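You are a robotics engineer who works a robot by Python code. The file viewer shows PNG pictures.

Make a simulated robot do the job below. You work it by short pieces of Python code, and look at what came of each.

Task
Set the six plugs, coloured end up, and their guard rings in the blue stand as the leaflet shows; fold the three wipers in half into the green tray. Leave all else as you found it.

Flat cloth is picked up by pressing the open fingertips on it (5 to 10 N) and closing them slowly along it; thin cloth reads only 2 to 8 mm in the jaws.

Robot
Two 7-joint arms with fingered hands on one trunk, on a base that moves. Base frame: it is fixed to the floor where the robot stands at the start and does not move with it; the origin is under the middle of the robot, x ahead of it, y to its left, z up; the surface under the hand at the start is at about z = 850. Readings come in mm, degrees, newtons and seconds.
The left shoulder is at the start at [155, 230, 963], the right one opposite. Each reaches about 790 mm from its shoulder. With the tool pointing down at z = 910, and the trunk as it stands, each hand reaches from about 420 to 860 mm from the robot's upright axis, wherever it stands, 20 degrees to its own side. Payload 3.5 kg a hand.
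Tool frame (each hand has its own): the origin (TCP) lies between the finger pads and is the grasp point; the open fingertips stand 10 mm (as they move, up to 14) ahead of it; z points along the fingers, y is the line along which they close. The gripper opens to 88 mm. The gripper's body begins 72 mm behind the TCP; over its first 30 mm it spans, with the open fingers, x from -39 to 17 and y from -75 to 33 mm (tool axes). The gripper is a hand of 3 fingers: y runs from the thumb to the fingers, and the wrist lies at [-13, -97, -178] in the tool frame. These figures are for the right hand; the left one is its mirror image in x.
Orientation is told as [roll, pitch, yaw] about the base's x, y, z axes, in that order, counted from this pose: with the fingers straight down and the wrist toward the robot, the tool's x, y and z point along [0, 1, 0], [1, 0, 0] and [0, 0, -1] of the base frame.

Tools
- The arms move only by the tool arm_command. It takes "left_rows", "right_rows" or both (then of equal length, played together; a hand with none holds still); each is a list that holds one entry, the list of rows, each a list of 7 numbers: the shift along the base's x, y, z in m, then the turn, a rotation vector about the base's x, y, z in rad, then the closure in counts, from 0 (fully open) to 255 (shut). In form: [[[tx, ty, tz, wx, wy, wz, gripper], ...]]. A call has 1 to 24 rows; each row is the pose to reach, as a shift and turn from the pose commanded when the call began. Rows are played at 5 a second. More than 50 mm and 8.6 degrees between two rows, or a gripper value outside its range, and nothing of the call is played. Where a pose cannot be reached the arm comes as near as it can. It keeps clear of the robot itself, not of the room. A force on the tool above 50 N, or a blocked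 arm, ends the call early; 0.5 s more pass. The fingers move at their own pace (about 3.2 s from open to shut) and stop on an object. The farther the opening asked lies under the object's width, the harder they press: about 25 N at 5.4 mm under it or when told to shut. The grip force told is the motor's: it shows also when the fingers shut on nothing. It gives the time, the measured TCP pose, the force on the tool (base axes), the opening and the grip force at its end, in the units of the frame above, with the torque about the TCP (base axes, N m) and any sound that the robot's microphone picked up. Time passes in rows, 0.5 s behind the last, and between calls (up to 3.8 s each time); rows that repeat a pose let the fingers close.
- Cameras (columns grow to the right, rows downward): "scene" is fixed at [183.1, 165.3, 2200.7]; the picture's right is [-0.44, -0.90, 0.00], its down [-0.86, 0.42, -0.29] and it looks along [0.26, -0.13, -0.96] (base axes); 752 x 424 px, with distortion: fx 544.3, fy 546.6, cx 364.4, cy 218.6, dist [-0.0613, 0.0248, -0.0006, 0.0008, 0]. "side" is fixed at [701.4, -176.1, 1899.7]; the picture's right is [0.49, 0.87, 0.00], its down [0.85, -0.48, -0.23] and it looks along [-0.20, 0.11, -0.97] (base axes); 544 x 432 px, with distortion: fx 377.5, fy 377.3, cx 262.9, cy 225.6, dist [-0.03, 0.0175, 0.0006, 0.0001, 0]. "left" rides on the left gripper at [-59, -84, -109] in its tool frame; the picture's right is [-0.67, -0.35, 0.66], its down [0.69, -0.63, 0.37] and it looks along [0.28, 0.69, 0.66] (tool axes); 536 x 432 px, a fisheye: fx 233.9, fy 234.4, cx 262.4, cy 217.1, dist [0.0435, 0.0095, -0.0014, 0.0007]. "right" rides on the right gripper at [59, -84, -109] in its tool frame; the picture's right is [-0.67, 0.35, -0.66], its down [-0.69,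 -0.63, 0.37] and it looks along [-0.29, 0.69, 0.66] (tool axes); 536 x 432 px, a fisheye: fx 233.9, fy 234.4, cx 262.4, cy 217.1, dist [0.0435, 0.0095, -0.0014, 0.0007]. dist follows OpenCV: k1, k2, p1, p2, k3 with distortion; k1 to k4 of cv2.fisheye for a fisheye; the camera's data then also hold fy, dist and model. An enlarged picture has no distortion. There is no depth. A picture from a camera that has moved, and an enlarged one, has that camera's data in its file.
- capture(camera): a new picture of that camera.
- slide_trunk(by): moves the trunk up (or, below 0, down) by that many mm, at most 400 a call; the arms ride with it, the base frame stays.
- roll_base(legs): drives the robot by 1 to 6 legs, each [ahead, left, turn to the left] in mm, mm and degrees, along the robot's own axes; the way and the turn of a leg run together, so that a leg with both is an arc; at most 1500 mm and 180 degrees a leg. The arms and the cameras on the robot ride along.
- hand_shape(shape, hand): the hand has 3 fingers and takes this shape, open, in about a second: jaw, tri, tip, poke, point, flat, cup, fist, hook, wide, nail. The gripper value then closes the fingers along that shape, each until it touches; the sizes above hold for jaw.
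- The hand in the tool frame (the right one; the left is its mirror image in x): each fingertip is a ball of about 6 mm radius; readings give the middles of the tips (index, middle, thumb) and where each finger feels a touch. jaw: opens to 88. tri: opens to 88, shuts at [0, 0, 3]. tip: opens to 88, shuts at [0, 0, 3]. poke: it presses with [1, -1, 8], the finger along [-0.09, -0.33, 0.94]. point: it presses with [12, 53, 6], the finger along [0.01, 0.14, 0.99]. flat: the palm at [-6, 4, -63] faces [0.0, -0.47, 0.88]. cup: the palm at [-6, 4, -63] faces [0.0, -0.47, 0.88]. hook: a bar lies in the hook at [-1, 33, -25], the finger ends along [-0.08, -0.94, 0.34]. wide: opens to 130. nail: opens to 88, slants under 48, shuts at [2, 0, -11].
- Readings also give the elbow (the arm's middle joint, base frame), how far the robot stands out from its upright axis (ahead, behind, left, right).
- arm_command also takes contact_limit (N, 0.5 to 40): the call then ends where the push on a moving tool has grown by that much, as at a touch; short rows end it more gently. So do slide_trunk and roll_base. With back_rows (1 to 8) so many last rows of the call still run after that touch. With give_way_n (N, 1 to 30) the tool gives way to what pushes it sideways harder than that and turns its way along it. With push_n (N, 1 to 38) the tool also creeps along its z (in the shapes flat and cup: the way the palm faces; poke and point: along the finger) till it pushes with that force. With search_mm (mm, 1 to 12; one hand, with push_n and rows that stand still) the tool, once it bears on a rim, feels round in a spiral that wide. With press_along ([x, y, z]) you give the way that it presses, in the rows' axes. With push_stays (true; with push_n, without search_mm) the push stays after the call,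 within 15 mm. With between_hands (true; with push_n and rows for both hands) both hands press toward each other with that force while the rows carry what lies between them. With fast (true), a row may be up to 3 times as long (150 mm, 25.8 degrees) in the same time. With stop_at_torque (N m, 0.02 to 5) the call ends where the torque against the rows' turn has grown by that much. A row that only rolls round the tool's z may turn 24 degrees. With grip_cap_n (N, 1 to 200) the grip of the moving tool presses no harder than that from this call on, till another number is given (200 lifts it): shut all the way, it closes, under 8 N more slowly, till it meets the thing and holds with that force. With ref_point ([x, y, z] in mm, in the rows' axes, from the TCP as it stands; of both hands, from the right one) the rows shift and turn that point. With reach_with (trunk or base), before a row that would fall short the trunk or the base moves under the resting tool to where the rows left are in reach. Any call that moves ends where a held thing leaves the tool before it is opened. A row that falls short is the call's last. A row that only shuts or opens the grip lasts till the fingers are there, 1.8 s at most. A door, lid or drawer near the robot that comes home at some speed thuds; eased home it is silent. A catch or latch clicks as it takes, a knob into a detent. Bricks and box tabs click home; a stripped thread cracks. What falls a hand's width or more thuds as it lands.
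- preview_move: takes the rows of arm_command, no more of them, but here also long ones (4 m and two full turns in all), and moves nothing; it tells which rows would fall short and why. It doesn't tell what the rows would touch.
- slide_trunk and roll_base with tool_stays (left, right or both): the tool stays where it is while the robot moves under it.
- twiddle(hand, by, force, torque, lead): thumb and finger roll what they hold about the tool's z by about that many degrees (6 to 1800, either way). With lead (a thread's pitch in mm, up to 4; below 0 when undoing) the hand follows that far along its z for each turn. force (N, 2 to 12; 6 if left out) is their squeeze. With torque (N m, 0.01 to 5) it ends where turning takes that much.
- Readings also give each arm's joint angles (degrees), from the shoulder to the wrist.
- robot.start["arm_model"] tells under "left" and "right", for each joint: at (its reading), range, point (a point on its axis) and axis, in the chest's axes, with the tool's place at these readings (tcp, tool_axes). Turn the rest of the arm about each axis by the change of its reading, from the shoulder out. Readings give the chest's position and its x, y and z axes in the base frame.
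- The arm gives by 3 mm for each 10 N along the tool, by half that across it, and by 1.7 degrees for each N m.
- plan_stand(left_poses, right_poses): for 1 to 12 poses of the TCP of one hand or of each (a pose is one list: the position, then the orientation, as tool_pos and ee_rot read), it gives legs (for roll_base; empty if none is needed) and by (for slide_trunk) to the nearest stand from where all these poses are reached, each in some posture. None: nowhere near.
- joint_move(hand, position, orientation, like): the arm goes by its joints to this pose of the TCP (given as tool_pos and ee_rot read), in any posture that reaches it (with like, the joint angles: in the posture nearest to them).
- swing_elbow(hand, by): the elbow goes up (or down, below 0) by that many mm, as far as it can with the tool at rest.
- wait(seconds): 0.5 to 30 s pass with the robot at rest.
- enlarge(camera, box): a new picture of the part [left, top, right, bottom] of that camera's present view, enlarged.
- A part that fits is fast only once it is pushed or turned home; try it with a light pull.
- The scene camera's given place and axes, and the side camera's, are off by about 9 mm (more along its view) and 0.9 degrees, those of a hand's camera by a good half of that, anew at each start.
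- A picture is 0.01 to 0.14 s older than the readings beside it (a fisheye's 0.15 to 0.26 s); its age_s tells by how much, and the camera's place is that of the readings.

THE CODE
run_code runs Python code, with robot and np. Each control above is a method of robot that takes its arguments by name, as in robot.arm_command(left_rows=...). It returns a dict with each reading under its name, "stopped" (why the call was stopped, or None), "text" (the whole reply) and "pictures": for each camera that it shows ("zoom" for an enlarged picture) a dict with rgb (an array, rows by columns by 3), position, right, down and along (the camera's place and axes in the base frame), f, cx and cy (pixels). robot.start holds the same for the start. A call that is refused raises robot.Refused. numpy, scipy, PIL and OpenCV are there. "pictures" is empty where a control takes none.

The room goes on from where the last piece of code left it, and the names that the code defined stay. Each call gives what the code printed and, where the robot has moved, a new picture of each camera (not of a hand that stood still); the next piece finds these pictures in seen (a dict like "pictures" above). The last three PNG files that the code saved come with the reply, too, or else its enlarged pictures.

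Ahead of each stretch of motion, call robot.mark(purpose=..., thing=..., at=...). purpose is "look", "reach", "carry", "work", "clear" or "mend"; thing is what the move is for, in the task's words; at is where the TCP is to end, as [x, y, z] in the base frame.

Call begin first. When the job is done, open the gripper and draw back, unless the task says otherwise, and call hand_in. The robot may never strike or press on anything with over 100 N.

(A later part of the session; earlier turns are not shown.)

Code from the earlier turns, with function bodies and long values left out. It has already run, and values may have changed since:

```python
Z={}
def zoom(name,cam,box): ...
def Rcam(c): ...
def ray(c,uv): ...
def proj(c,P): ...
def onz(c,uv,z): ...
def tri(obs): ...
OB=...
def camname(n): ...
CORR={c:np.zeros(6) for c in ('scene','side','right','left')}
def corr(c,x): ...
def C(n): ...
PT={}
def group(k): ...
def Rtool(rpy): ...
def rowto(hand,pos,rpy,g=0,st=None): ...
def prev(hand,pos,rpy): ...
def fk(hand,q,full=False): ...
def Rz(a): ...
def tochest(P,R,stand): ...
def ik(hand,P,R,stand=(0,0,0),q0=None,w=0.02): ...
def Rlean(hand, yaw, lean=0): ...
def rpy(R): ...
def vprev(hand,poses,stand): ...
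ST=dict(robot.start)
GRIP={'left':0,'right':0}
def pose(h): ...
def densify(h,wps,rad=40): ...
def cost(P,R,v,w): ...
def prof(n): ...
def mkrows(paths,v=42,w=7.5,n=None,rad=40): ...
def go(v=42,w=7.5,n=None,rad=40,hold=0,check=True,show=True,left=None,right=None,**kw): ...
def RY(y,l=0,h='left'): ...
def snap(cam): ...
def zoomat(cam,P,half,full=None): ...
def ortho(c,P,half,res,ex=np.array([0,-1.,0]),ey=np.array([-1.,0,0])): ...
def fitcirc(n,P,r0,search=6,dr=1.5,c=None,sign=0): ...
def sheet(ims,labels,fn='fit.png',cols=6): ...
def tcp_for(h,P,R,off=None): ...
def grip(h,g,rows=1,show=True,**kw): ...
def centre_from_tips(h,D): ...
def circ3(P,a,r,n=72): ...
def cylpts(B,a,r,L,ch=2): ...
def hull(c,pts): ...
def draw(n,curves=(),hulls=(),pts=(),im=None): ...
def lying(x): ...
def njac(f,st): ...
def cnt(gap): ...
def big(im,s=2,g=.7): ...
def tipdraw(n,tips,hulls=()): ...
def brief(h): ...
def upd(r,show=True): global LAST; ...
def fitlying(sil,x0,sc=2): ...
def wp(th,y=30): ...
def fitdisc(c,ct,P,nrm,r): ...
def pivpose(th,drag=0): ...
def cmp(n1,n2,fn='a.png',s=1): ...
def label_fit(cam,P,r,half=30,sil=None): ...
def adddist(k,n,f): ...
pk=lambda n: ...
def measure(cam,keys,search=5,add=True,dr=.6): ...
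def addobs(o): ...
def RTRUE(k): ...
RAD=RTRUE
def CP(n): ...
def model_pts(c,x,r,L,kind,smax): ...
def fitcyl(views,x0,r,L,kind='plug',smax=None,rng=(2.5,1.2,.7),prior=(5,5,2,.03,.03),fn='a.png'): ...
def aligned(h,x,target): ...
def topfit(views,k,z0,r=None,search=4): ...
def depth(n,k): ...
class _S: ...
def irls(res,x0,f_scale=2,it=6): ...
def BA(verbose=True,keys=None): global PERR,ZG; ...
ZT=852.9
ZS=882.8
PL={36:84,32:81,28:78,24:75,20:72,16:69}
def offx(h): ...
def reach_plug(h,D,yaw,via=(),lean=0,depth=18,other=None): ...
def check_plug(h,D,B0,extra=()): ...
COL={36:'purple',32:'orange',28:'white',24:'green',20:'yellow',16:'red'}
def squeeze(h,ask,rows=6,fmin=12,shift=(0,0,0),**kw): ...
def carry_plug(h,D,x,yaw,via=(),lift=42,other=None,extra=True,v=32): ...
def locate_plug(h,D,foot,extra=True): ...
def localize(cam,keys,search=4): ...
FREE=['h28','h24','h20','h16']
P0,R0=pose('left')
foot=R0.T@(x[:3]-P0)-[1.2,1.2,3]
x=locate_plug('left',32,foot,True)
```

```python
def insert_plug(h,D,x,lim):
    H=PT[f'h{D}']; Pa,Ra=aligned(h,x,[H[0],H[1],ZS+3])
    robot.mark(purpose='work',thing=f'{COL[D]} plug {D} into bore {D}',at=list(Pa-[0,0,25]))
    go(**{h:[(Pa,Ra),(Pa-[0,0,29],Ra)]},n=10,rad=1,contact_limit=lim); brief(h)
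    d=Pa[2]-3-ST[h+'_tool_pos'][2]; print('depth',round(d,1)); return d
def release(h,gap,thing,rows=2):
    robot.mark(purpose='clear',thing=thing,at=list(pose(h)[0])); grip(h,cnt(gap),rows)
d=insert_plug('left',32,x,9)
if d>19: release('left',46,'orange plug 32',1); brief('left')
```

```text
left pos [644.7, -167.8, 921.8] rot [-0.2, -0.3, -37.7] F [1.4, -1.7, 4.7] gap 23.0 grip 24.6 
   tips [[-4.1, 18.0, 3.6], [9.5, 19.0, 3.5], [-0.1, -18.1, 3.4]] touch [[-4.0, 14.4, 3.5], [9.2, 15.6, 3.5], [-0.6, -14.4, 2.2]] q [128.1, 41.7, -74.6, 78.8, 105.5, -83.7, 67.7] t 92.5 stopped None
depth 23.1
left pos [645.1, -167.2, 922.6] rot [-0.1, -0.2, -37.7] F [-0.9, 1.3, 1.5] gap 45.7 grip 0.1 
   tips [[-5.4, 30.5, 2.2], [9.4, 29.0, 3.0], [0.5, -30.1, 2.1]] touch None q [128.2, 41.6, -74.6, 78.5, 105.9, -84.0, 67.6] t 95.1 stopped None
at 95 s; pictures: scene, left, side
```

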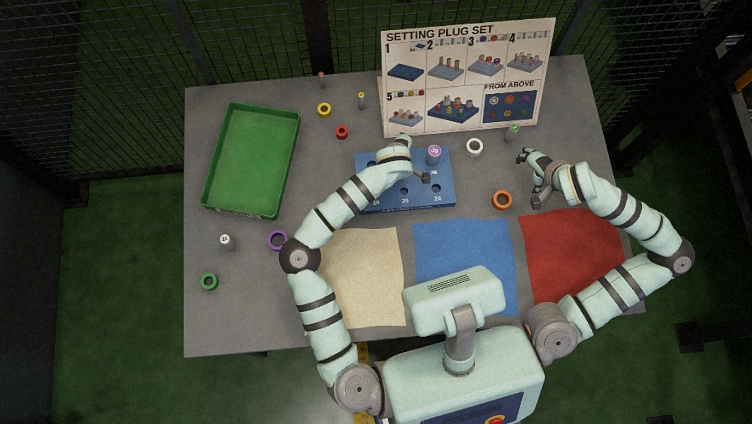

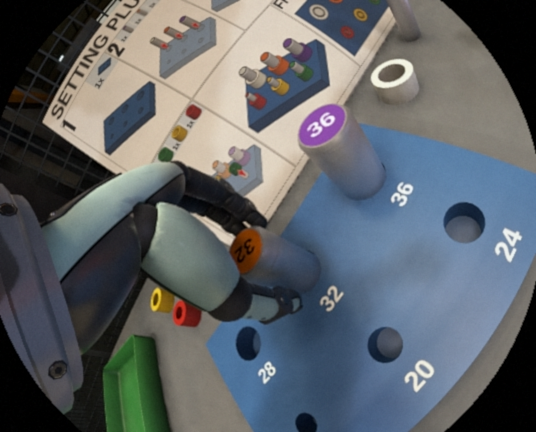

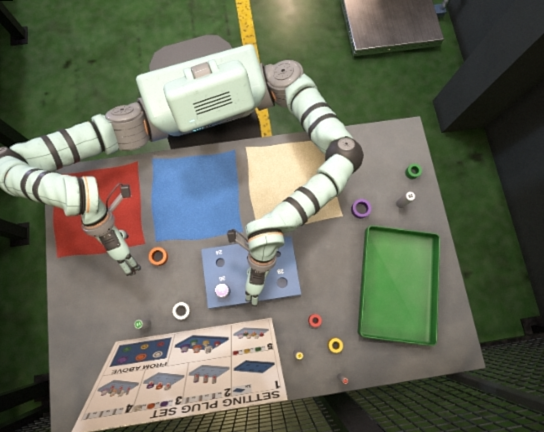

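```python
P0,R0=pose('left')
x=reach_plug('left',28,-10,via=[P0+[0,0,46],[650,50,975]])
```

```text
left pos [648.0, 317.5, 909.2] rot [-0.1, -0.2, -10.4] F [-1.9, 1.6, -0.2] gap 41.0 grip 0.1 
   tips [[-4.1, 26.6, 2.6], [8.5, 26.1, 3.0], [-0.6, -26.7, 2.1]] touch None q [108.5, 113.3, -71.6, 104.7, 116.4, -74.5, 43.6] t 99.5 stopped None
inliers 63 of 70
foot [649.27 317.52 853.89] diff [ 0.9  -1.55  0.99] in tool [0.25 1.25 0.  ]
at 100 s; pictures: scene, left, side, a.png
```

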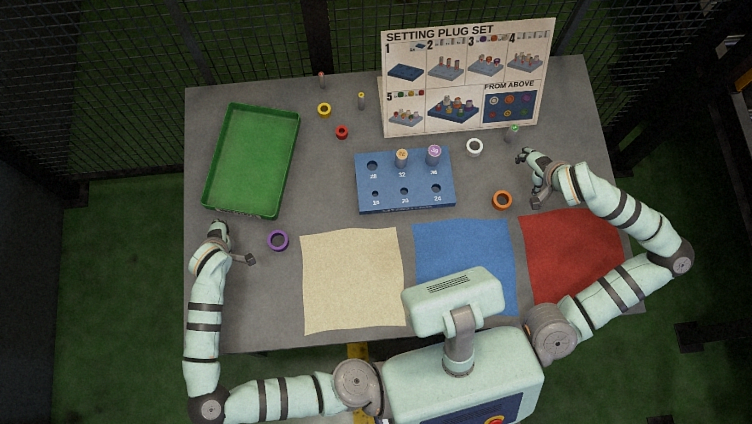

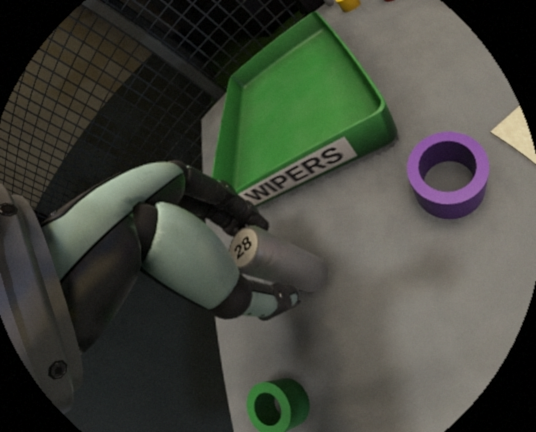

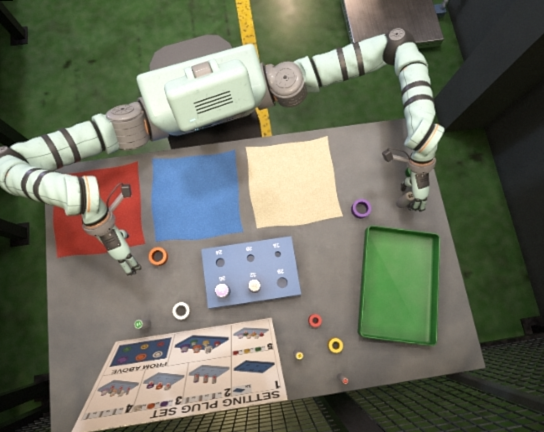

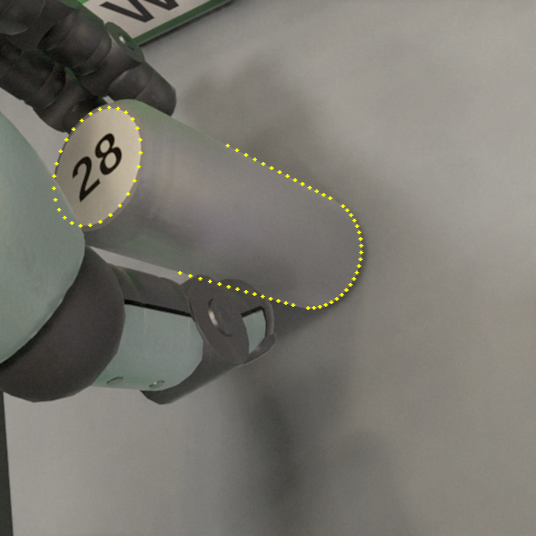

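```python
def fixshift(h,x):
    P0,R0=pose(h); e=R0.T@(np.array([x[0],x[1],P0[2]])-P0)-offx(h); s=R0@np.array([e[0],e[1],0]); s[2]=0
    return s if np.linalg.norm(s)>.7 else np.zeros(3)
def locate_plug(h,D,foot,extra=True):
    o='right' if h=='left' else 'left'
    localize(h,[k for k in FREE if k!=f'h{D}']+LOOSE_RINGS)
    if extra: localize(o,[k for k in FREE if k!=f'h{D}']+LOOSE_RINGS)
    P0,R0=pose(h); B0=P0+R0@foot; n=zoomat(h,B0+[0,0,PL[D]*.5],56); B0=B0+CP(n)['position']-C(n)['position']
    x=fitcyl([n],[*B0,0,0],D/2,PL[D],prior=(3,3,1,.03,.03)); print('own camera: foot-bore',x[:3]-PT[f'h{D}'],'tilt',np.degrees(x[3:]),'slip in tool',R0.T@(x[:3]-B0))
    if extra:
        x=fitcyl([n,zoomat(o,B0+[0,0,PL[D]*.47],60)],x,D/2,PL[D],prior=(2,2,1,.03,.03),rng=(1.5,.8)); print('both: foot-bore',x[:3]-PT[f'h{D}'],'tilt',np.degrees(x[3:]))
    return x
LOOSE_RINGS=['r28','r32','r16','r20']
squeeze('left',11.5,6,shift=fixshift('left',x))
x=carry_plug('left',28,x,-32,via=[[645,150,962]])
```

```text
left pos [649.1, 315.9, 908.7] rot [-0.1, -0.2, -10.4] F [-2.4, 0.1, 1.2] gap 20.1 grip 17.6 
   tips [[-4.4, 14.8, 3.2], [10.8, 17.8, 3.8], [0.5, -16.8, 2.6]] touch [[-2.9, 11.6, 2.6], [8.8, 13.4, 2.6], [0.8, -13.5, 2.0]] q [108.5, 113.0, -71.6, 104.7, 116.2, -74.5, 43.8] t 100.8 stopped None
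left pos [674.1, -97.8, 947.6] rot [-0.5, -0.3, -31.8] F [-2.4, -0.9, -2.5] gap 19.4 grip 24.9 
   tips [[-3.7, 13.7, 3.7], [10.8, 17.8, 3.8], [0.9, -15.9, 1.7]] touch [[-1.2, 12.5, 2.5], [9.5, 13.9, 2.9], [2.0, -13.0, 1.9]] q [128.2, 51.1, -73.5, 81.2, 109.0, -87.5, 67.7] t 105.3 stopped None
left registered on ['h24', 'h20', 'h16', 'r28'] shift [-0.44 -1.44  0.11] turn [-0.02 -0.01 -0.02] res 0.12
right registered on ['h24', 'h20', 'h16', 'r28', 'r32', 'r16', 'r20'] shift [0.27 0.12 0.08] turn [ 0.   -0.02 -0.  ] res 0.09
inliers 36 of 43
own camera: foot-bore [0.92 1.65 8.7 ] tilt [ 0.85 -1.34] slip in tool [ 3.11 -0.87  1.36]
inliers 55 of 84
both: foot-bore [0.8  1.66 8.88] tilt [ 1.05 -0.72]
at 105 s; pictures: scene, left, side, a.png
```

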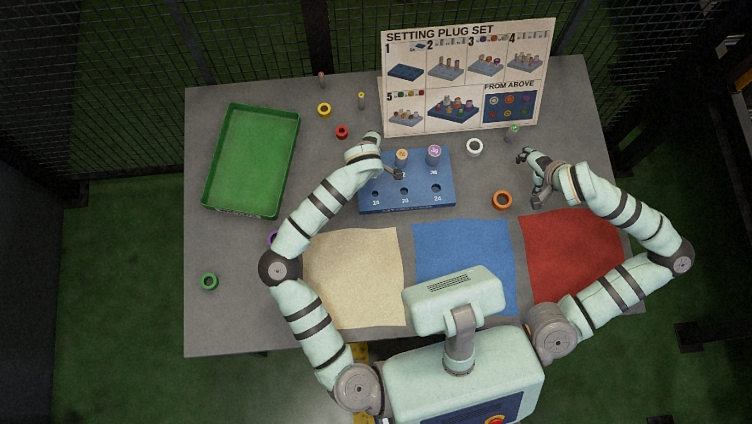

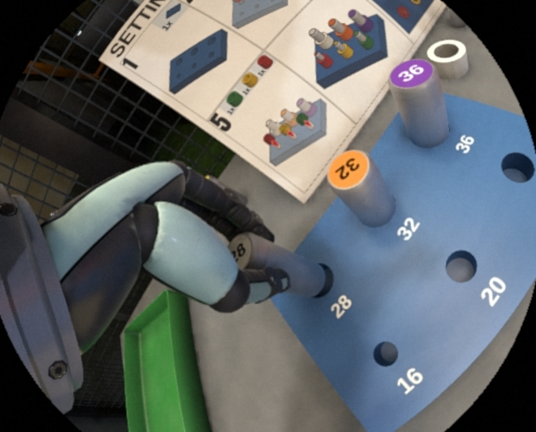

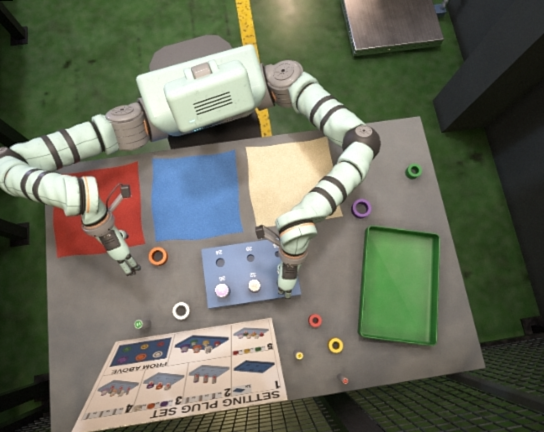

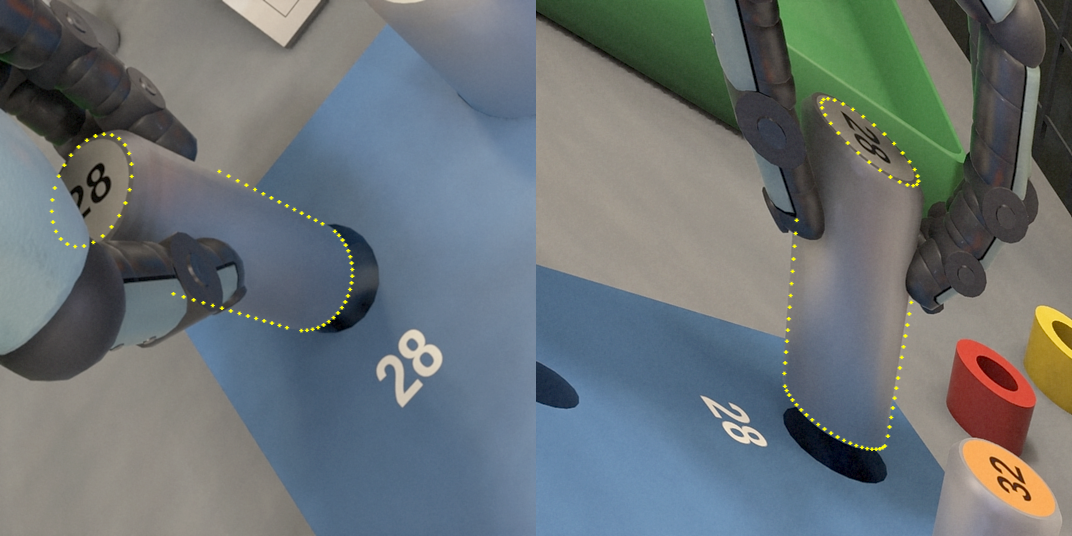

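```python
def offx(h): return np.array([0.4 if h=='left' else -0.4,0,0])
d=insert_plug('left',28,x,8)
if d>19: release('left',46,'white plug 28',1); brief('left')
```

```text
left pos [671.5, -99.3, 916.4] rot [-0.3, -1.6, -31.8] F [1.1, -2.1, 2.7] gap 19.4 grip 25.6 
   tips [[-3.7, 13.7, 3.7], [10.8, 17.8, 3.8], [0.9, -15.9, 1.7]] touch [[-2.5, 12.1, 3.1], [9.1, 14.5, 2.5], [1.9, -12.2, 1.5]] q [124.7, 52.2, -74.1, 86.4, 103.0, -83.5, 70.3] t 107.6 stopped None
depth 22.3
left pos [671.8, -99.1, 917.2] rot [-0.3, -1.5, -31.7] F [-0.7, 2.5, 0.6] gap 46.6 grip 0.1 
   tips [[-5.0, 29.0, 2.6], [8.5, 28.9, 2.6], [-0.6, -30.3, 3.1]] touch None q [124.8, 52.1, -74.1, 86.2, 103.3, -83.7, 70.3] t 109.8 stopped None
at 110 s; pictures: scene, left, side
```

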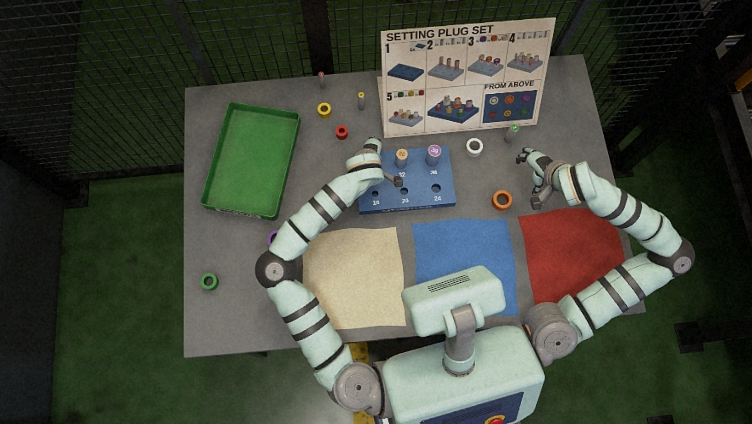

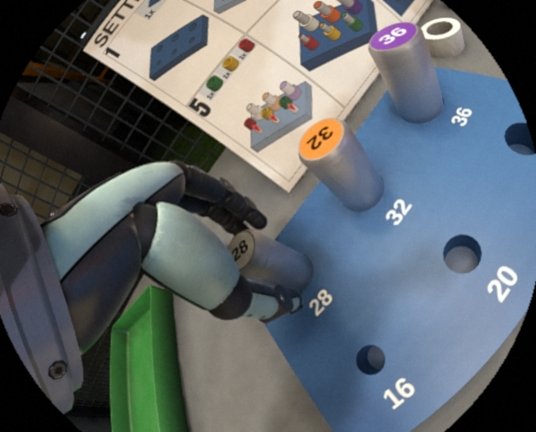

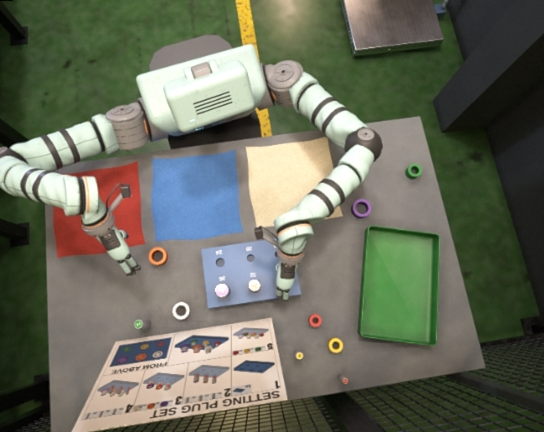

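```python
TR={k:tri([(C('sc_tray'),a),(C('sd_tray'),b)]) for k,(a,b) in dict(NL=((217,343),(392,64)),NR=((437,378),(177,34)),FR=((510,72),(152,373)),FL=((301,40),(383,402))).items()}
print(TR)
for k in ('r36','r32','r28','r24'):
    n=[o[0] for o in OB[k] if '_z' in o[0] and o[0][0] in 'lr'][-1]; D=int(k[1:]); f=fitcirc(n,PT[k],D/2+.5,3,.6); f2=fitcirc(n,PT[k],D/2+8,3,.6); print(k,n,f['r'],f['rms'],f2['r'])
print(fitcirc('r_z80',PT['r32'],16.5,3,.6)['r'],fitcirc('l_z5',PT['r36old'],18.5,3,.6)['r'])
```

```text
{'NL': (array([778.51, 343.5 , 886.01]), [2.2, 2.2]), 'NR': (array([660.8 , 188.  , 895.72]), [1.8, 1.8]), 'FR': (array([894.39,  11.76, 893.12]), [0.5, 0.5]), 'FL': (array([1010.17,  166.78,  891.84]), [0.8, 0.8])}
r36 l_z67 18.38038096837829 0.04261190436072465 26.034542348028385
r32 r_z80 16.435525476996084 0.032871173862250434 24.04622752923321
r28 r_z81 14.392567256559987 0.03912165949490273 22.05671527475361
r24 l_z14 12.303324596523721 0.03705294627753557 19.88321404625999
16.435525476996084 18.42674537290937
at 110 s; pictures: none, as the robot has not moved
```

```python
def ring_target(h,D,yaw,lean=0):
    R=RY(yaw,lean,h); return tcp_for(h,[*PT[f'r{D}'][:2],ZT+18],R,offx(h)),R
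def ring_path(h,D,yaw,via=()):
    tg,R=ring_target(h,D,yaw)
    return [(v,None,None) for v in via]+[(tg+[0,0,45],R,cnt(D+16+18)),(tg+[0,0,10],R,None),(tg,R,cnt(D+16+12))]
def check_ring(h,D):
    P0,R0=pose(h); B0=PT[f'r{D}']-[0,0,24]; n=zoomat(h,B0+[0,0,14],D/2+8+18)
    x=fitcyl([n],[*B0,0,0],D/2+8,24,kind='ring',prior=(3,3,1,.002,.002),fn=h+'.png')
    print(h,'foot',x[:3],'diff',x[:3]-B0,'in tool',R0.T@(x[:3]-P0)); return x
P0,R0=pose('left')
robot.mark(purpose='reach',thing='purple and orange guard rings',at=list(ring_target('left',36,-55)[0]))
go(left=ring_path('left',36,-55,via=[P0+[0,0,46],[625,80,965]]),right=ring_path('right',32,-12),v=40,w=7,hold=2,rad=30); brief('left'); brief('right')
xl=check_ring('left',36); xr=check_ring('right',32)
```

```text
left pos [604.9, 205.7, 866.4] rot [0.0, 0.3, -55.0] F [-0.6, 1.8, 0.7] gap 64.3 grip 0.0 
   tips [[-4.5, 37.3, 3.4], [8.2, 38.0, 3.0], [-0.6, -39.1, 1.5]] touch None q [93.8, 107.2, -60.1, 111.0, 135.1, -65.9, 1.6] t 113.6 stopped None
right pos [442.9, -355.6, 870.6] rot [0.1, 0.0, -11.8] F [0.6, -0.9, 0.7] gap 60.4 grip 0.0 
   tips [[5.7, 35.4, 2.9], [-9.2, 37.4, 3.3], [0.8, -37.1, 2.4]] touch None q [132.1, 103.3, -90.1, 137.4, -125.5, 83.9, -137.2] t 113.6 stopped None
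inliers 78 of 84
left foot [605.71 206.73 852.61] diff [ 0.29  0.72 -0.46] in tool [ 1.26 -0.31 13.79]
inliers 92 of 100
right foot [ 442.17 -356.77  852.09] diff [ 0.1  -0.52 -0.96] in tool [-1.33 -0.47 18.5 ]
at 114 s; pictures: scene, right, left, side, left.png, right.png
```

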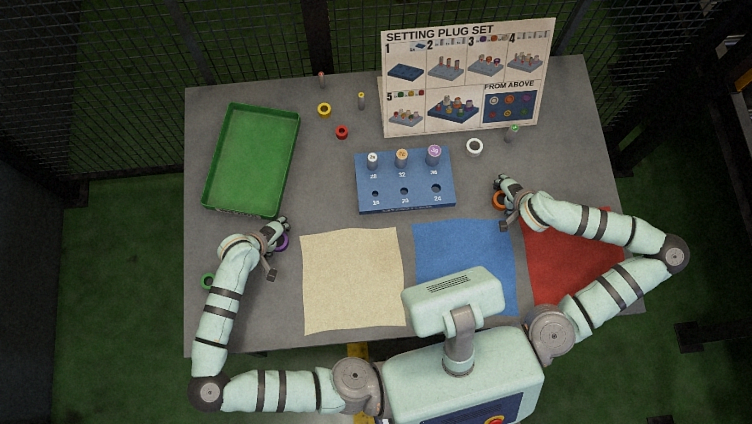

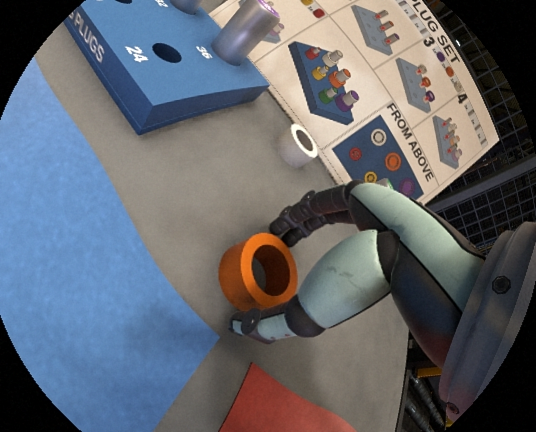

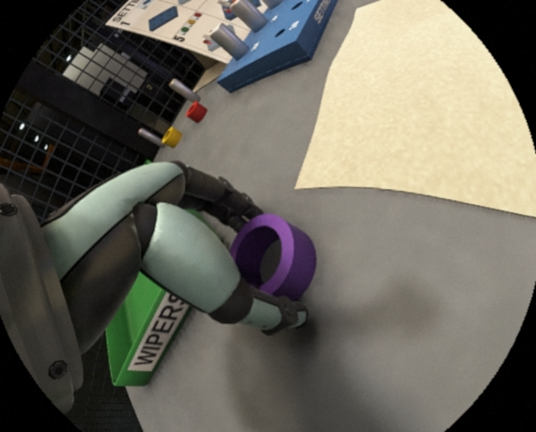

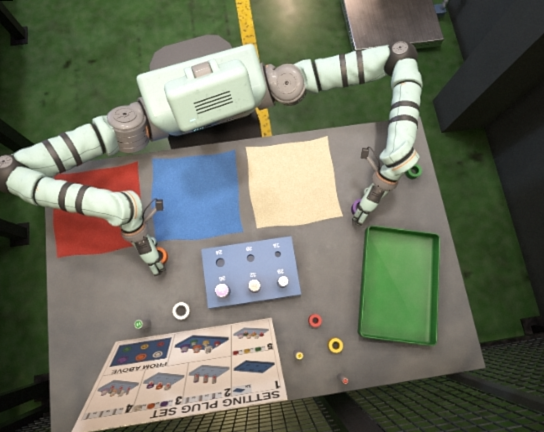

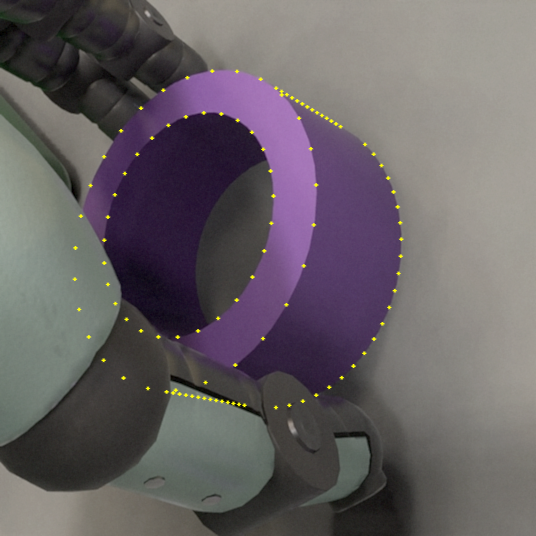

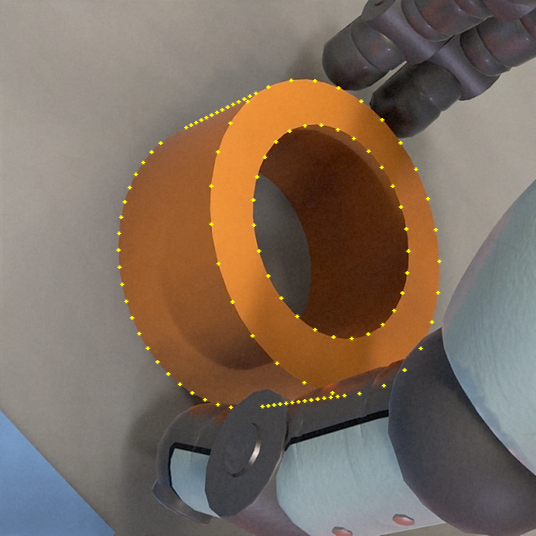

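```python
sl=fixshift('left',xl)+[0,0,4]; sr=fixshift('right',xr)
gl,gr=int(cnt(40)),int(cnt(36))
rows=lambda s,g,g0:[[[*map(float,s/1000),0,0,0,g0]]+[[*map(float,s/1000),0,0,0,g]]*3]
upd(robot.arm_command(left_rows=rows(sl,gl,int(cnt(57))),right_rows=rows(sr,gr,int(cnt(53))))); GRIP.update(left=gl,right=gr); brief('left'); brief('right')
xl=check_ring('left',36); xr=check_ring('right',32)
for D in (36,32,28):
    k=f'q{D}'; PT[k]=np.array([*PT[f'h{D}'][:2],ZS-22+PL[D]])
for cam in ('scene','side'): measure(cam,['q36','q32','q28'],search=3)
for D in (36,32,28):
    k=f'q{D}'; P,e=tri([(C(n),uv) for n,uv,s in OB[k]]); print(k,P,P-PT[k],e); PT[k]=P
```

```text
left pos [605.3, 206.8, 870.6] rot [0.0, 0.3, -55.0] F [0.6, 0.7, -0.8] gap 44.5 grip 14.6 
   tips [[-5.8, 29.5, 3.1], [9.3, 28.8, 3.4], [-0.6, -30.7, 2.7]] touch [[-4.7, 24.6, 2.7], [7.0, 24.8, 3.1], [0.5, -25.9, 1.5]] q [94.1, 107.2, -59.8, 110.5, 135.7, -66.8, 1.7] t 115.7 stopped None
right pos [442.1, -356.8, 870.9] rot [0.1, 0.0, -11.8] F [2.0, -1.6, 0.4] gap 41.0 grip 11.9 
   tips [[4.6, 26.3, 3.5], [-8.9, 26.3, 3.3], [-0.2, -29.4, 1.1]] touch [[4.9, 22.9, 2.9], [-7.8, 22.4, 2.9], [0.7, -24.2, 1.6]] q [132.0, 103.6, -90.0, 137.4, -125.3, 83.9, -137.5] t 115.7 stopped None
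inliers 75 of 82
left foot [605.5  207.5  852.96] diff [ 0.08  1.49 -0.11] in tool [ 0.56 -0.37 17.64]
inliers 88 of 96
right foot [ 441.61 -356.36  852.51] diff [-0.46 -0.11 -0.54] in tool [ 0.3  -0.57 18.39]
q36 sc_z174 d [0.06 0.34] r 14.96 ok 1.00 rms 0.03 
q32 sc_z175 d [-0.55  0.33] r 14.00 ok 1.00 rms 0.05 
q28 sc_z176 d [-0.45 -0.02] r 12.00 ok 1.00 rms 0.04 
q36 sd_z178 d [0.08 0.54] r 16.03 ok 1.00 rms 0.03 
q32 sd_z179 d [-0.37  0.43] r 14.05 ok 1.00 rms 0.03 
q28 sd_z180 d [-0.16  0.  ] r 12.05 ok 1.00 rms 0.03 
q36 [ 616.93 -243.28  944.89] [0.06 0.47 0.09] [0.1, 0.1]
q32 [ 646.59 -166.16  941.53] [-0.42  0.36 -0.27] [0.1, 0.1]
q28 [674.06 -96.76 938.29] [-0.21 -0.03 -0.51] [0.1, 0.1]
at 116 s; pictures: scene, right, left, side, left.png, right.png
```

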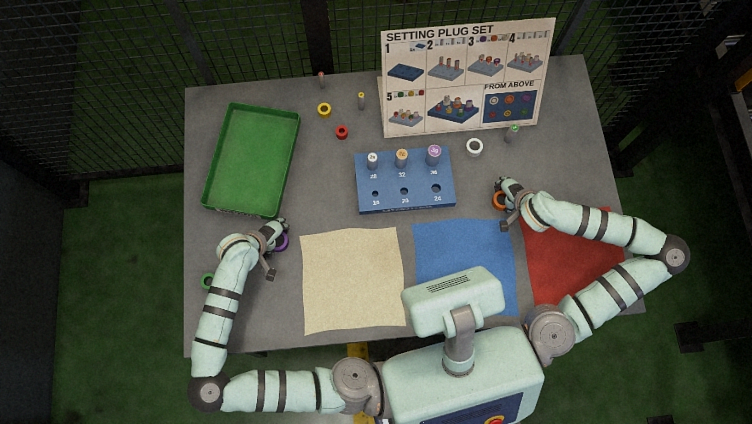

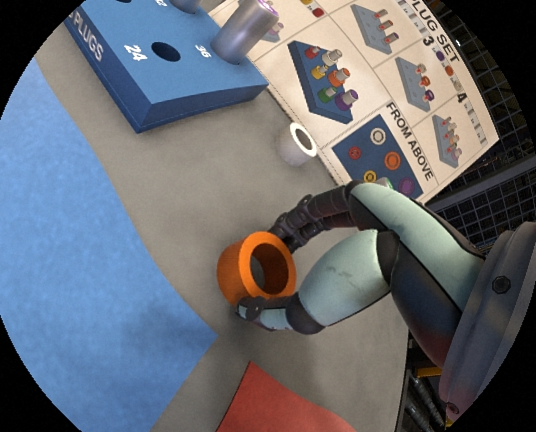

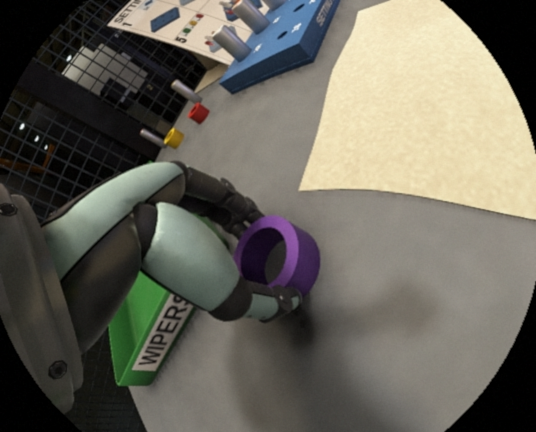

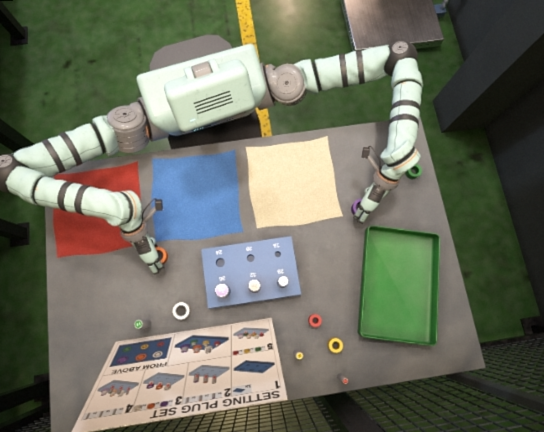

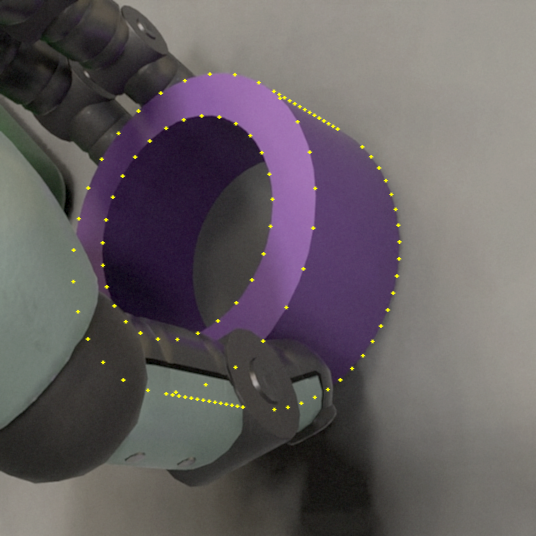

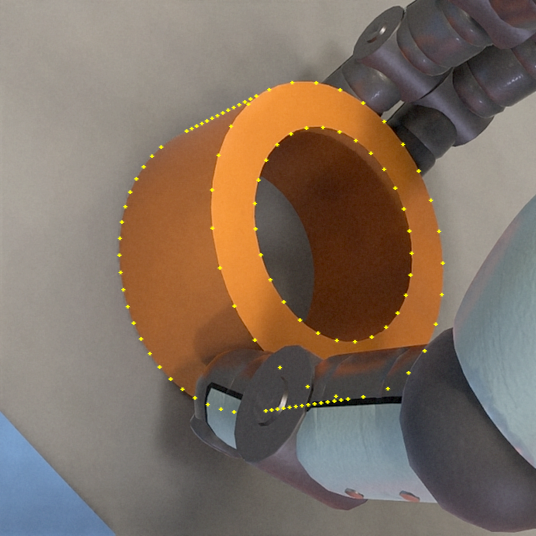

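```python
FOOT={}
for h,x_ in (('left',xl),('right',xr)):
    P0,R0=pose(h); FOOT[h]=R0.T@(x_[:3]-P0)
def ring_over(h,D,yaw,via=(),lift=50):
    P0,R0=pose(h); R=Rz(yaw-rpy(R0)[2])@R0; tg=PT[f'q{D}']+[0,0,7]-R@FOOT[h]
    robot.mark(purpose='carry',thing=f'{COL[D]} guard ring',at=[tg[0],tg[1],ZS+18])
    return [(P0+[0,0,8],R0),(P0+[0,0,lift],None)]+[(v,None) for v in via]+[(tg+[0,0,10],R),(tg,R)]
def locate_ring(h,D,extra=True,keys=None):
    o='right' if h=='left' else 'left'; keys=keys or [k for k in FREE+LOOSE_RINGS+TOPS if k!=f'q{D}']
    localize(h,keys)
    if extra: localize(o,keys)
    P0,R0=pose(h); B0=P0+R0@FOOT[h]; n=zoomat(h,B0+[0,0,10],D/2+28); B0=B0+CP(n)['position']-C(n)['position']
    x=fitcyl([n],[*B0,0,0],D/2+8,24,'ring',prior=(2,2,.7,.04,.04)); print('own camera: foot-plug',x[:3]-PT[f'q{D}'],'tilt',np.degrees(x[3:]),'slip',R0.T@(x[:3]-B0))
    if extra:
        x=fitcyl([n,zoomat(o,B0,D/2+28)],x,D/2+8,24,'ring',prior=(2,2,1,.04,.04),rng=(1.5,.8)); print('both: foot-plug',x[:3]-PT[f'q{D}'],'tilt',np.degrees(x[3:]))
    return x
FREE=['h24','h20','h16']; TOPS=['q36','q32','q28']; LOOSE_RINGS=['r28','r16','r20']
Pr,Rr_=pose('right')
go(left=ring_over('left',36,-42,via=[[590,40,970],[595,-170,988]]),right=[(Pr+[0,0,40],Rr_),([445,-375,1000],RY(-8,0,'right'))],v=40,w=6,hold=2,rad=25); brief('left'); brief('right')
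x=locate_ring('left',36)
```

```text
left pos [617.0, -243.6, 969.1] rot [0.0, 0.0, -42.0] F [0.1, 1.4, -1.8] gap 43.9 grip 12.5 
   tips [[-4.8, 28.8, 3.2], [9.3, 28.8, 3.4], [0.1, -28.9, 3.0]] touch [[-4.4, 26.7, 3.0], [8.2, 25.2, 2.8], [0.1, -24.8, 3.6]] q [135.1, 27.1, -71.5, 60.6, 110.7, -88.7, 62.4] t 120.3 stopped None
right pos [445.0, -374.6, 999.3] rot [0.1, 0.0, -8.1] F [-1.6, 0.3, 0.7] gap 39.8 grip 11.9 
   tips [[4.6, 26.3, 3.5], [-8.9, 26.3, 3.3], [-0.6, -27.8, 2.5]] touch [[5.0, 23.1, 3.2], [-8.2, 22.4, 2.6], [-0.6, -24.3, 3.0]] q [149.1, 101.3, -86.3, 120.3, -113.5, 100.9, -163.2] t 120.3 stopped None
left registered on ['h24', 'h20', 'r28', 'r16', 'r20', 'q32', 'q28'] shift [-0.   -1.41 -0.24] turn [-0.02  0.03  0.01] res 0.285
right registered on ['h24', 'h20', 'h16', 'r28', 'r16', 'r20', 'q28'] shift [ 0.2  -1.3  -0.08] turn [-0.04  0.03 -0.04] res 0.6449999999999999
inliers 77 of 83
own camera: foot-plug [ 0.12 -1.45  6.33] tilt [-0.12  0.86] slip [-0.32  0.22 -0.  ]
inliers 155 of 172
both: foot-plug [-0.11 -1.44  6.66] tilt [0.11 0.82]
at 120 s; pictures: scene, right, left, side, a.png
```

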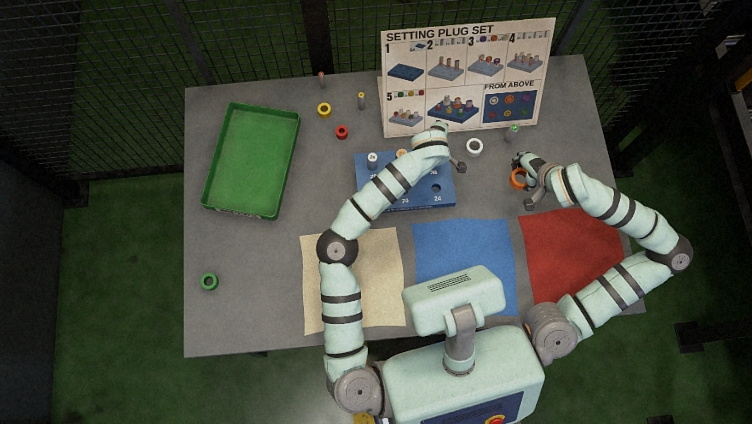

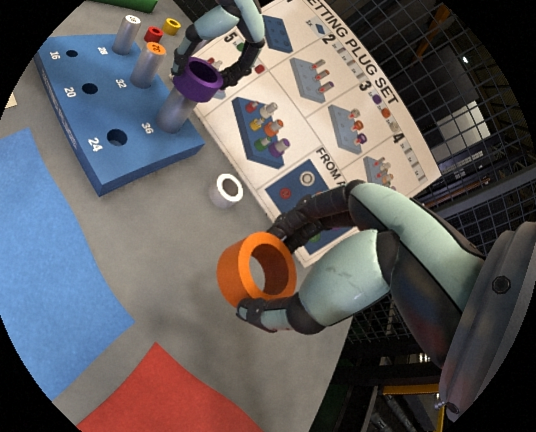

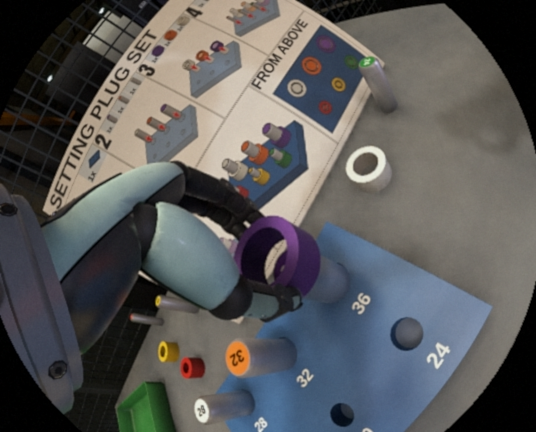

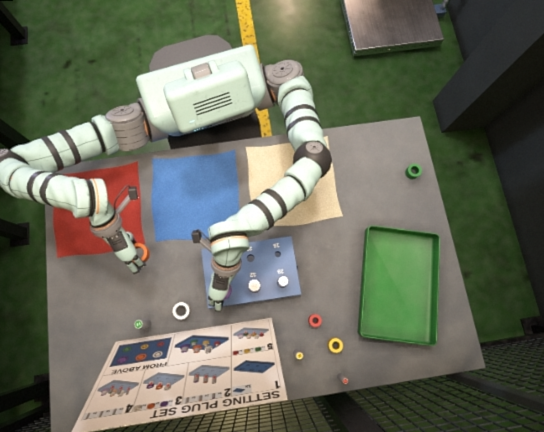

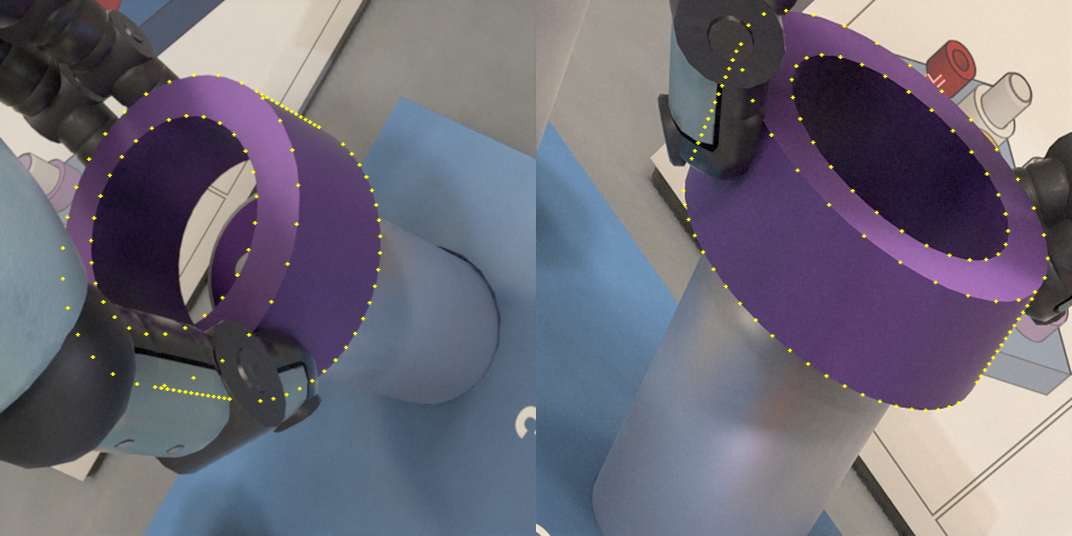

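```python
def seat_ring(h,D,x,lim=7):
    Q=PT[f'q{D}']; Pa,Ra=aligned(h,x,Q+[0,0,2.5]); L=Q[2]+2.5-ZS
    robot.mark(purpose='work',thing=f'{COL[D]} guard ring onto plug {D}',at=list(Pa-[0,0,L]))
    go(**{h:[(Pa,Ra),(Pa-[0,0,L+4],Ra)]},n=16,rad=1,contact_limit=lim); brief(h)
    left=L-(Pa[2]-ST[h+'_tool_pos'][2]); print('left to go',round(left,1)); return left
l=seat_ring('left',36,x)
if l<2.5: release('left',62,'purple guard ring',1); brief('left')
```

```text
left pos [617.1, -243.2, 900.1] rot [0.8, 0.3, -42.0] F [0.0, 0.1, 4.6] gap 44.0 grip 13.8 
   tips [[-5.0, 29.0, 3.7], [9.5, 29.3, 3.2], [0.1, -28.9, 3.0]] touch [[-4.9, 25.6, 4.0], [8.1, 25.3, 3.2], [-0.9, -26.0, 3.4]] q [129.1, 28.4, -75.3, 68.9, 103.3, -82.1, 66.0] t 124.2 stopped stopped in row 16 (left hand): the force on the tool changed by as much as was asked; the commanded pose now lies on the row's line, as far along as the tool got
    ["stopped in row 16 (left hand): the force on the tool changed by as much as was asked; the commanded pose now lies on the row's line, as far along as the tool got"]
left to go -0.3
left pos [617.0, -242.8, 899.4] rot [0.8, 0.4, -42.0] F [0.2, 1.0, 2.1] gap 63.9 grip 0.0 
   tips [[-4.6, 37.4, 3.7], [8.1, 36.7, 3.3], [-0.5, -38.5, 2.7]] touch None q [129.1, 28.5, -75.4, 69.0, 103.3, -82.1, 66.1] t 125.4 stopped None
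at 125 s; pictures: scene, left, side
```

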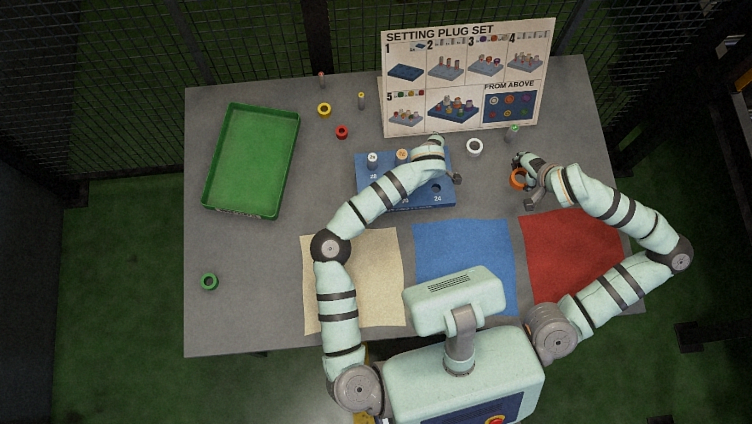

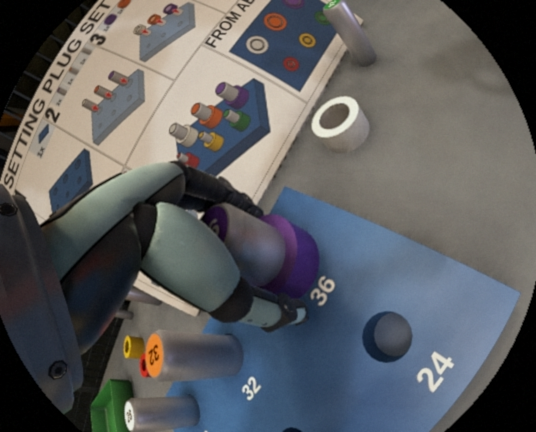

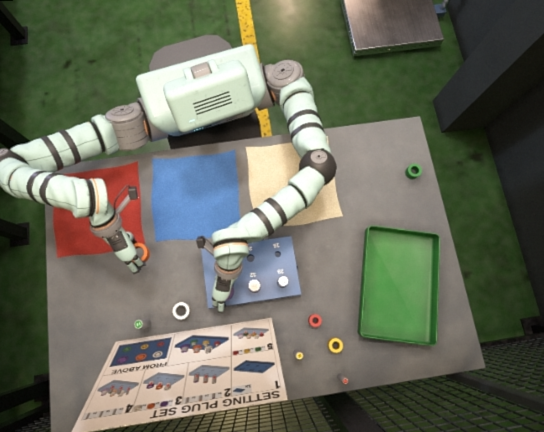

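```python
def go2(left,right,delay=None,v=42,w=7,rad=30,hold=0,**kw):
    """each hand at its own pace; one may start some rows later"""
    delay=delay or {}; R={}
    for h,p in (('left',left),('right',right)):
        R[h]=[[0,0,0,0,0,0,GRIP[h]]]*delay.get(h,0)+mkrows({h:p},v,w,None,rad)[h+'_rows'][0]
    n=max(len(r) for r in R.values())+hold
    rows={h+'_rows':[r+[r[-1]]*(n-len(r))] for h,r in R.items()}
    t=robot.preview_move(**rows)['text']
    if 'every row is in reach' not in t: print('NOT MOVED:',t); raise RuntimeError('preview')
    upd(robot.arm_command(**rows,**kw))
    for h in R: GRIP[h]=R[h][-1][6]
P0,R0=pose('left')
go2([(P0+[0,0,78],R0),([600,-60,990],None),([590,170,985],RY(-30),cnt(50))],ring_over('right',32,-15,via=[[600,-215,995]])[2:],delay={'right':6},hold=2,rad=22); brief('left'); brief('right')
PT['s36']=np.array([*PT['q36'][:2],ZS+24])
x=locate_ring('right',32)
```

```text
left pos [590.6, 169.8, 985.0] rot [-0.3, 0.1, -30.1] F [0.3, 2.0, -1.0] gap 51.9 grip 0.1 
   tips [[-4.5, 32.4, 3.2], [8.8, 30.7, 3.3], [-0.3, -32.1, 3.1]] touch None q [123.0, 100.9, -64.6, 112.6, 129.5, -92.3, 54.4] t 129.8 stopped None
right pos [647.5, -166.7, 966.8] rot [-0.1, -0.1, -15.0] F [-0.2, 1.5, 0.0] gap 40.0 grip 12.2 
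   tips [[4.6, 26.3, 3.5], [-8.9, 26.3, 3.3], [0.7, -27.8, 3.0]] touch [[3.8, 22.1, 2.9], [-7.9, 21.7, 2.9], [1.2, -23.4, 3.1]] q [141.5, 46.1, -88.7, 79.5, -123.4, 95.5, -140.8] t 129.8 stopped None
right registered on ['h24', 'h20', 'h16', 'r28', 'r16', 'r20', 'q28'] shift [-0.09  0.92  0.07] turn [-0.02 -0.03  0.01] res 0.12
left registered on ['h24', 'h20', 'h16', 'r16', 'r20', 'q28'] shift [-0.49  0.67 -0.28] turn [-0.04 -0.03  0.07] res 0.375
inliers 91 of 97
own camera: foot-plug [0.19 0.46 7.22] tilt [0.41 1.18] slip [-0.35 -0.09 -0.27]
inliers 171 of 183
both: foot-plug [0.11 0.52 7.31] tilt [0.44 1.14]
at 130 s; pictures: scene, right, left, side, a.png
```

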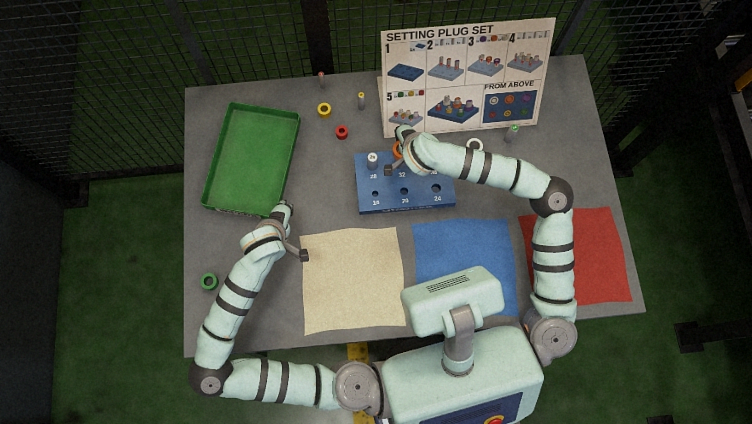

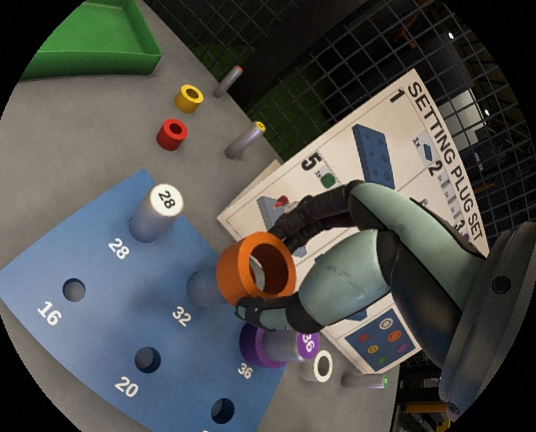

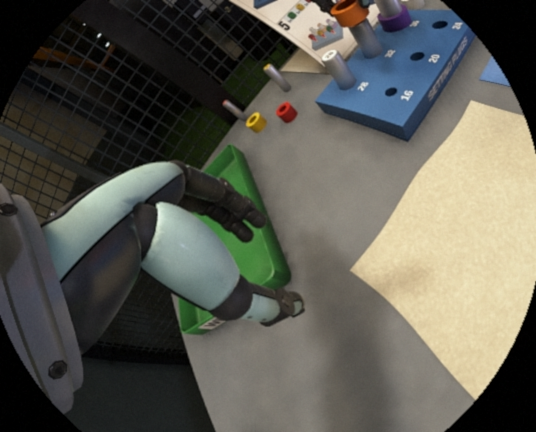

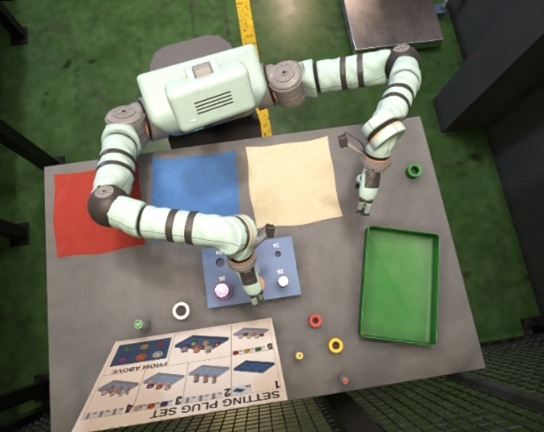

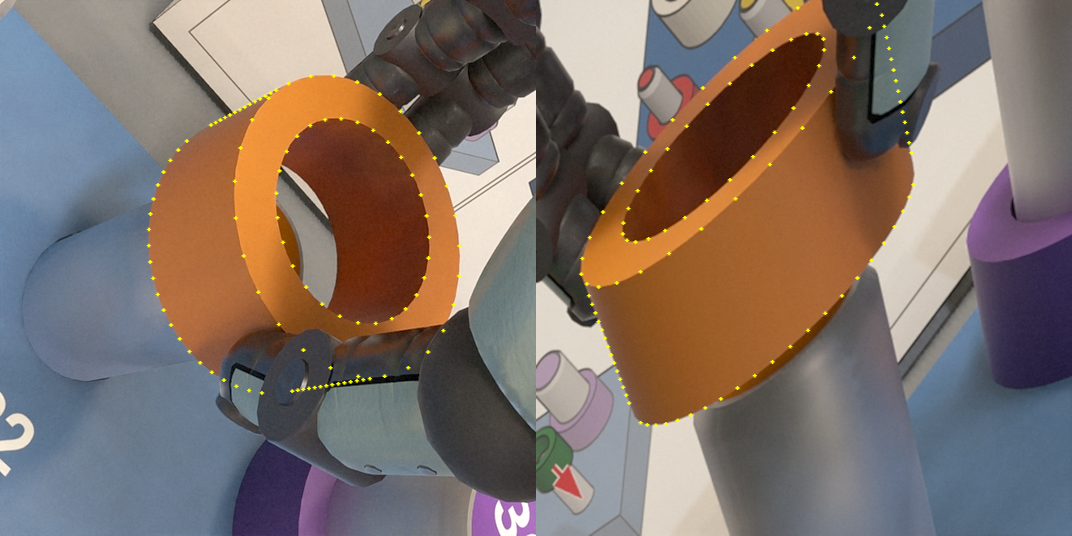

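```python
l=seat_ring('right',32,x)
if l<2.5:
    release('right',58,'orange guard ring',1)
    P0,R0=pose('right'); robot.mark(purpose='reach',thing='white guard ring',at=list(ring_target('right',28,-30)[0]))
    go(right=ring_path('right',28,-30,via=[P0+[0,0,78],[610,-300,982]]),v=40,w=7,hold=2,rad=22); brief('right')
    xr=check_ring('right',28)
```

```text
right pos [646.6, -167.3, 900.4] rot [1.2, -0.4, -15.1] F [1.5, -1.5, 3.6] gap 39.8 grip 11.5 
   tips [[4.6, 26.3, 3.5], [-8.9, 25.7, 4.3], [-0.2, -27.6, 1.9]] touch [[4.8, 22.9, 2.4], [-8.6, 21.7, 4.2], [-0.2, -24.9, 1.4]] q [134.6, 47.8, -89.1, 87.7, -127.9, 89.5, -130.4] t 133.7 stopped stopped in row 16 (right hand): the force on the tool changed by as much as was asked; the commanded pose now lies on the row's line, as far along as the tool got
    ["stopped in row 16 (right hand): the force on the tool changed by as much as was asked; the commanded pose now lies on the row's line, as far along as the tool got"]
left to go -0.3
right pos [604.7, -367.4, 871.1] rot [-0.2, 0.1, -30.0] F [0.6, -1.7, 1.4] gap 56.1 grip 0.0 
   tips [[4.5, 34.4, 2.9], [-9.2, 33.3, 3.2], [0.1, -34.3, 3.6]] touch None q [130.9, 74.4, -95.5, 100.4, -130.5, 87.5, -129.8] t 138.2 stopped None
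inliers 102 of 106
right foot [ 604.9  -367.23  852.87] diff [ 0.43  0.07 -0.27] in tool [ 0.31  0.12 18.23]
at 138 s; pictures: scene, right, side, right.png
```

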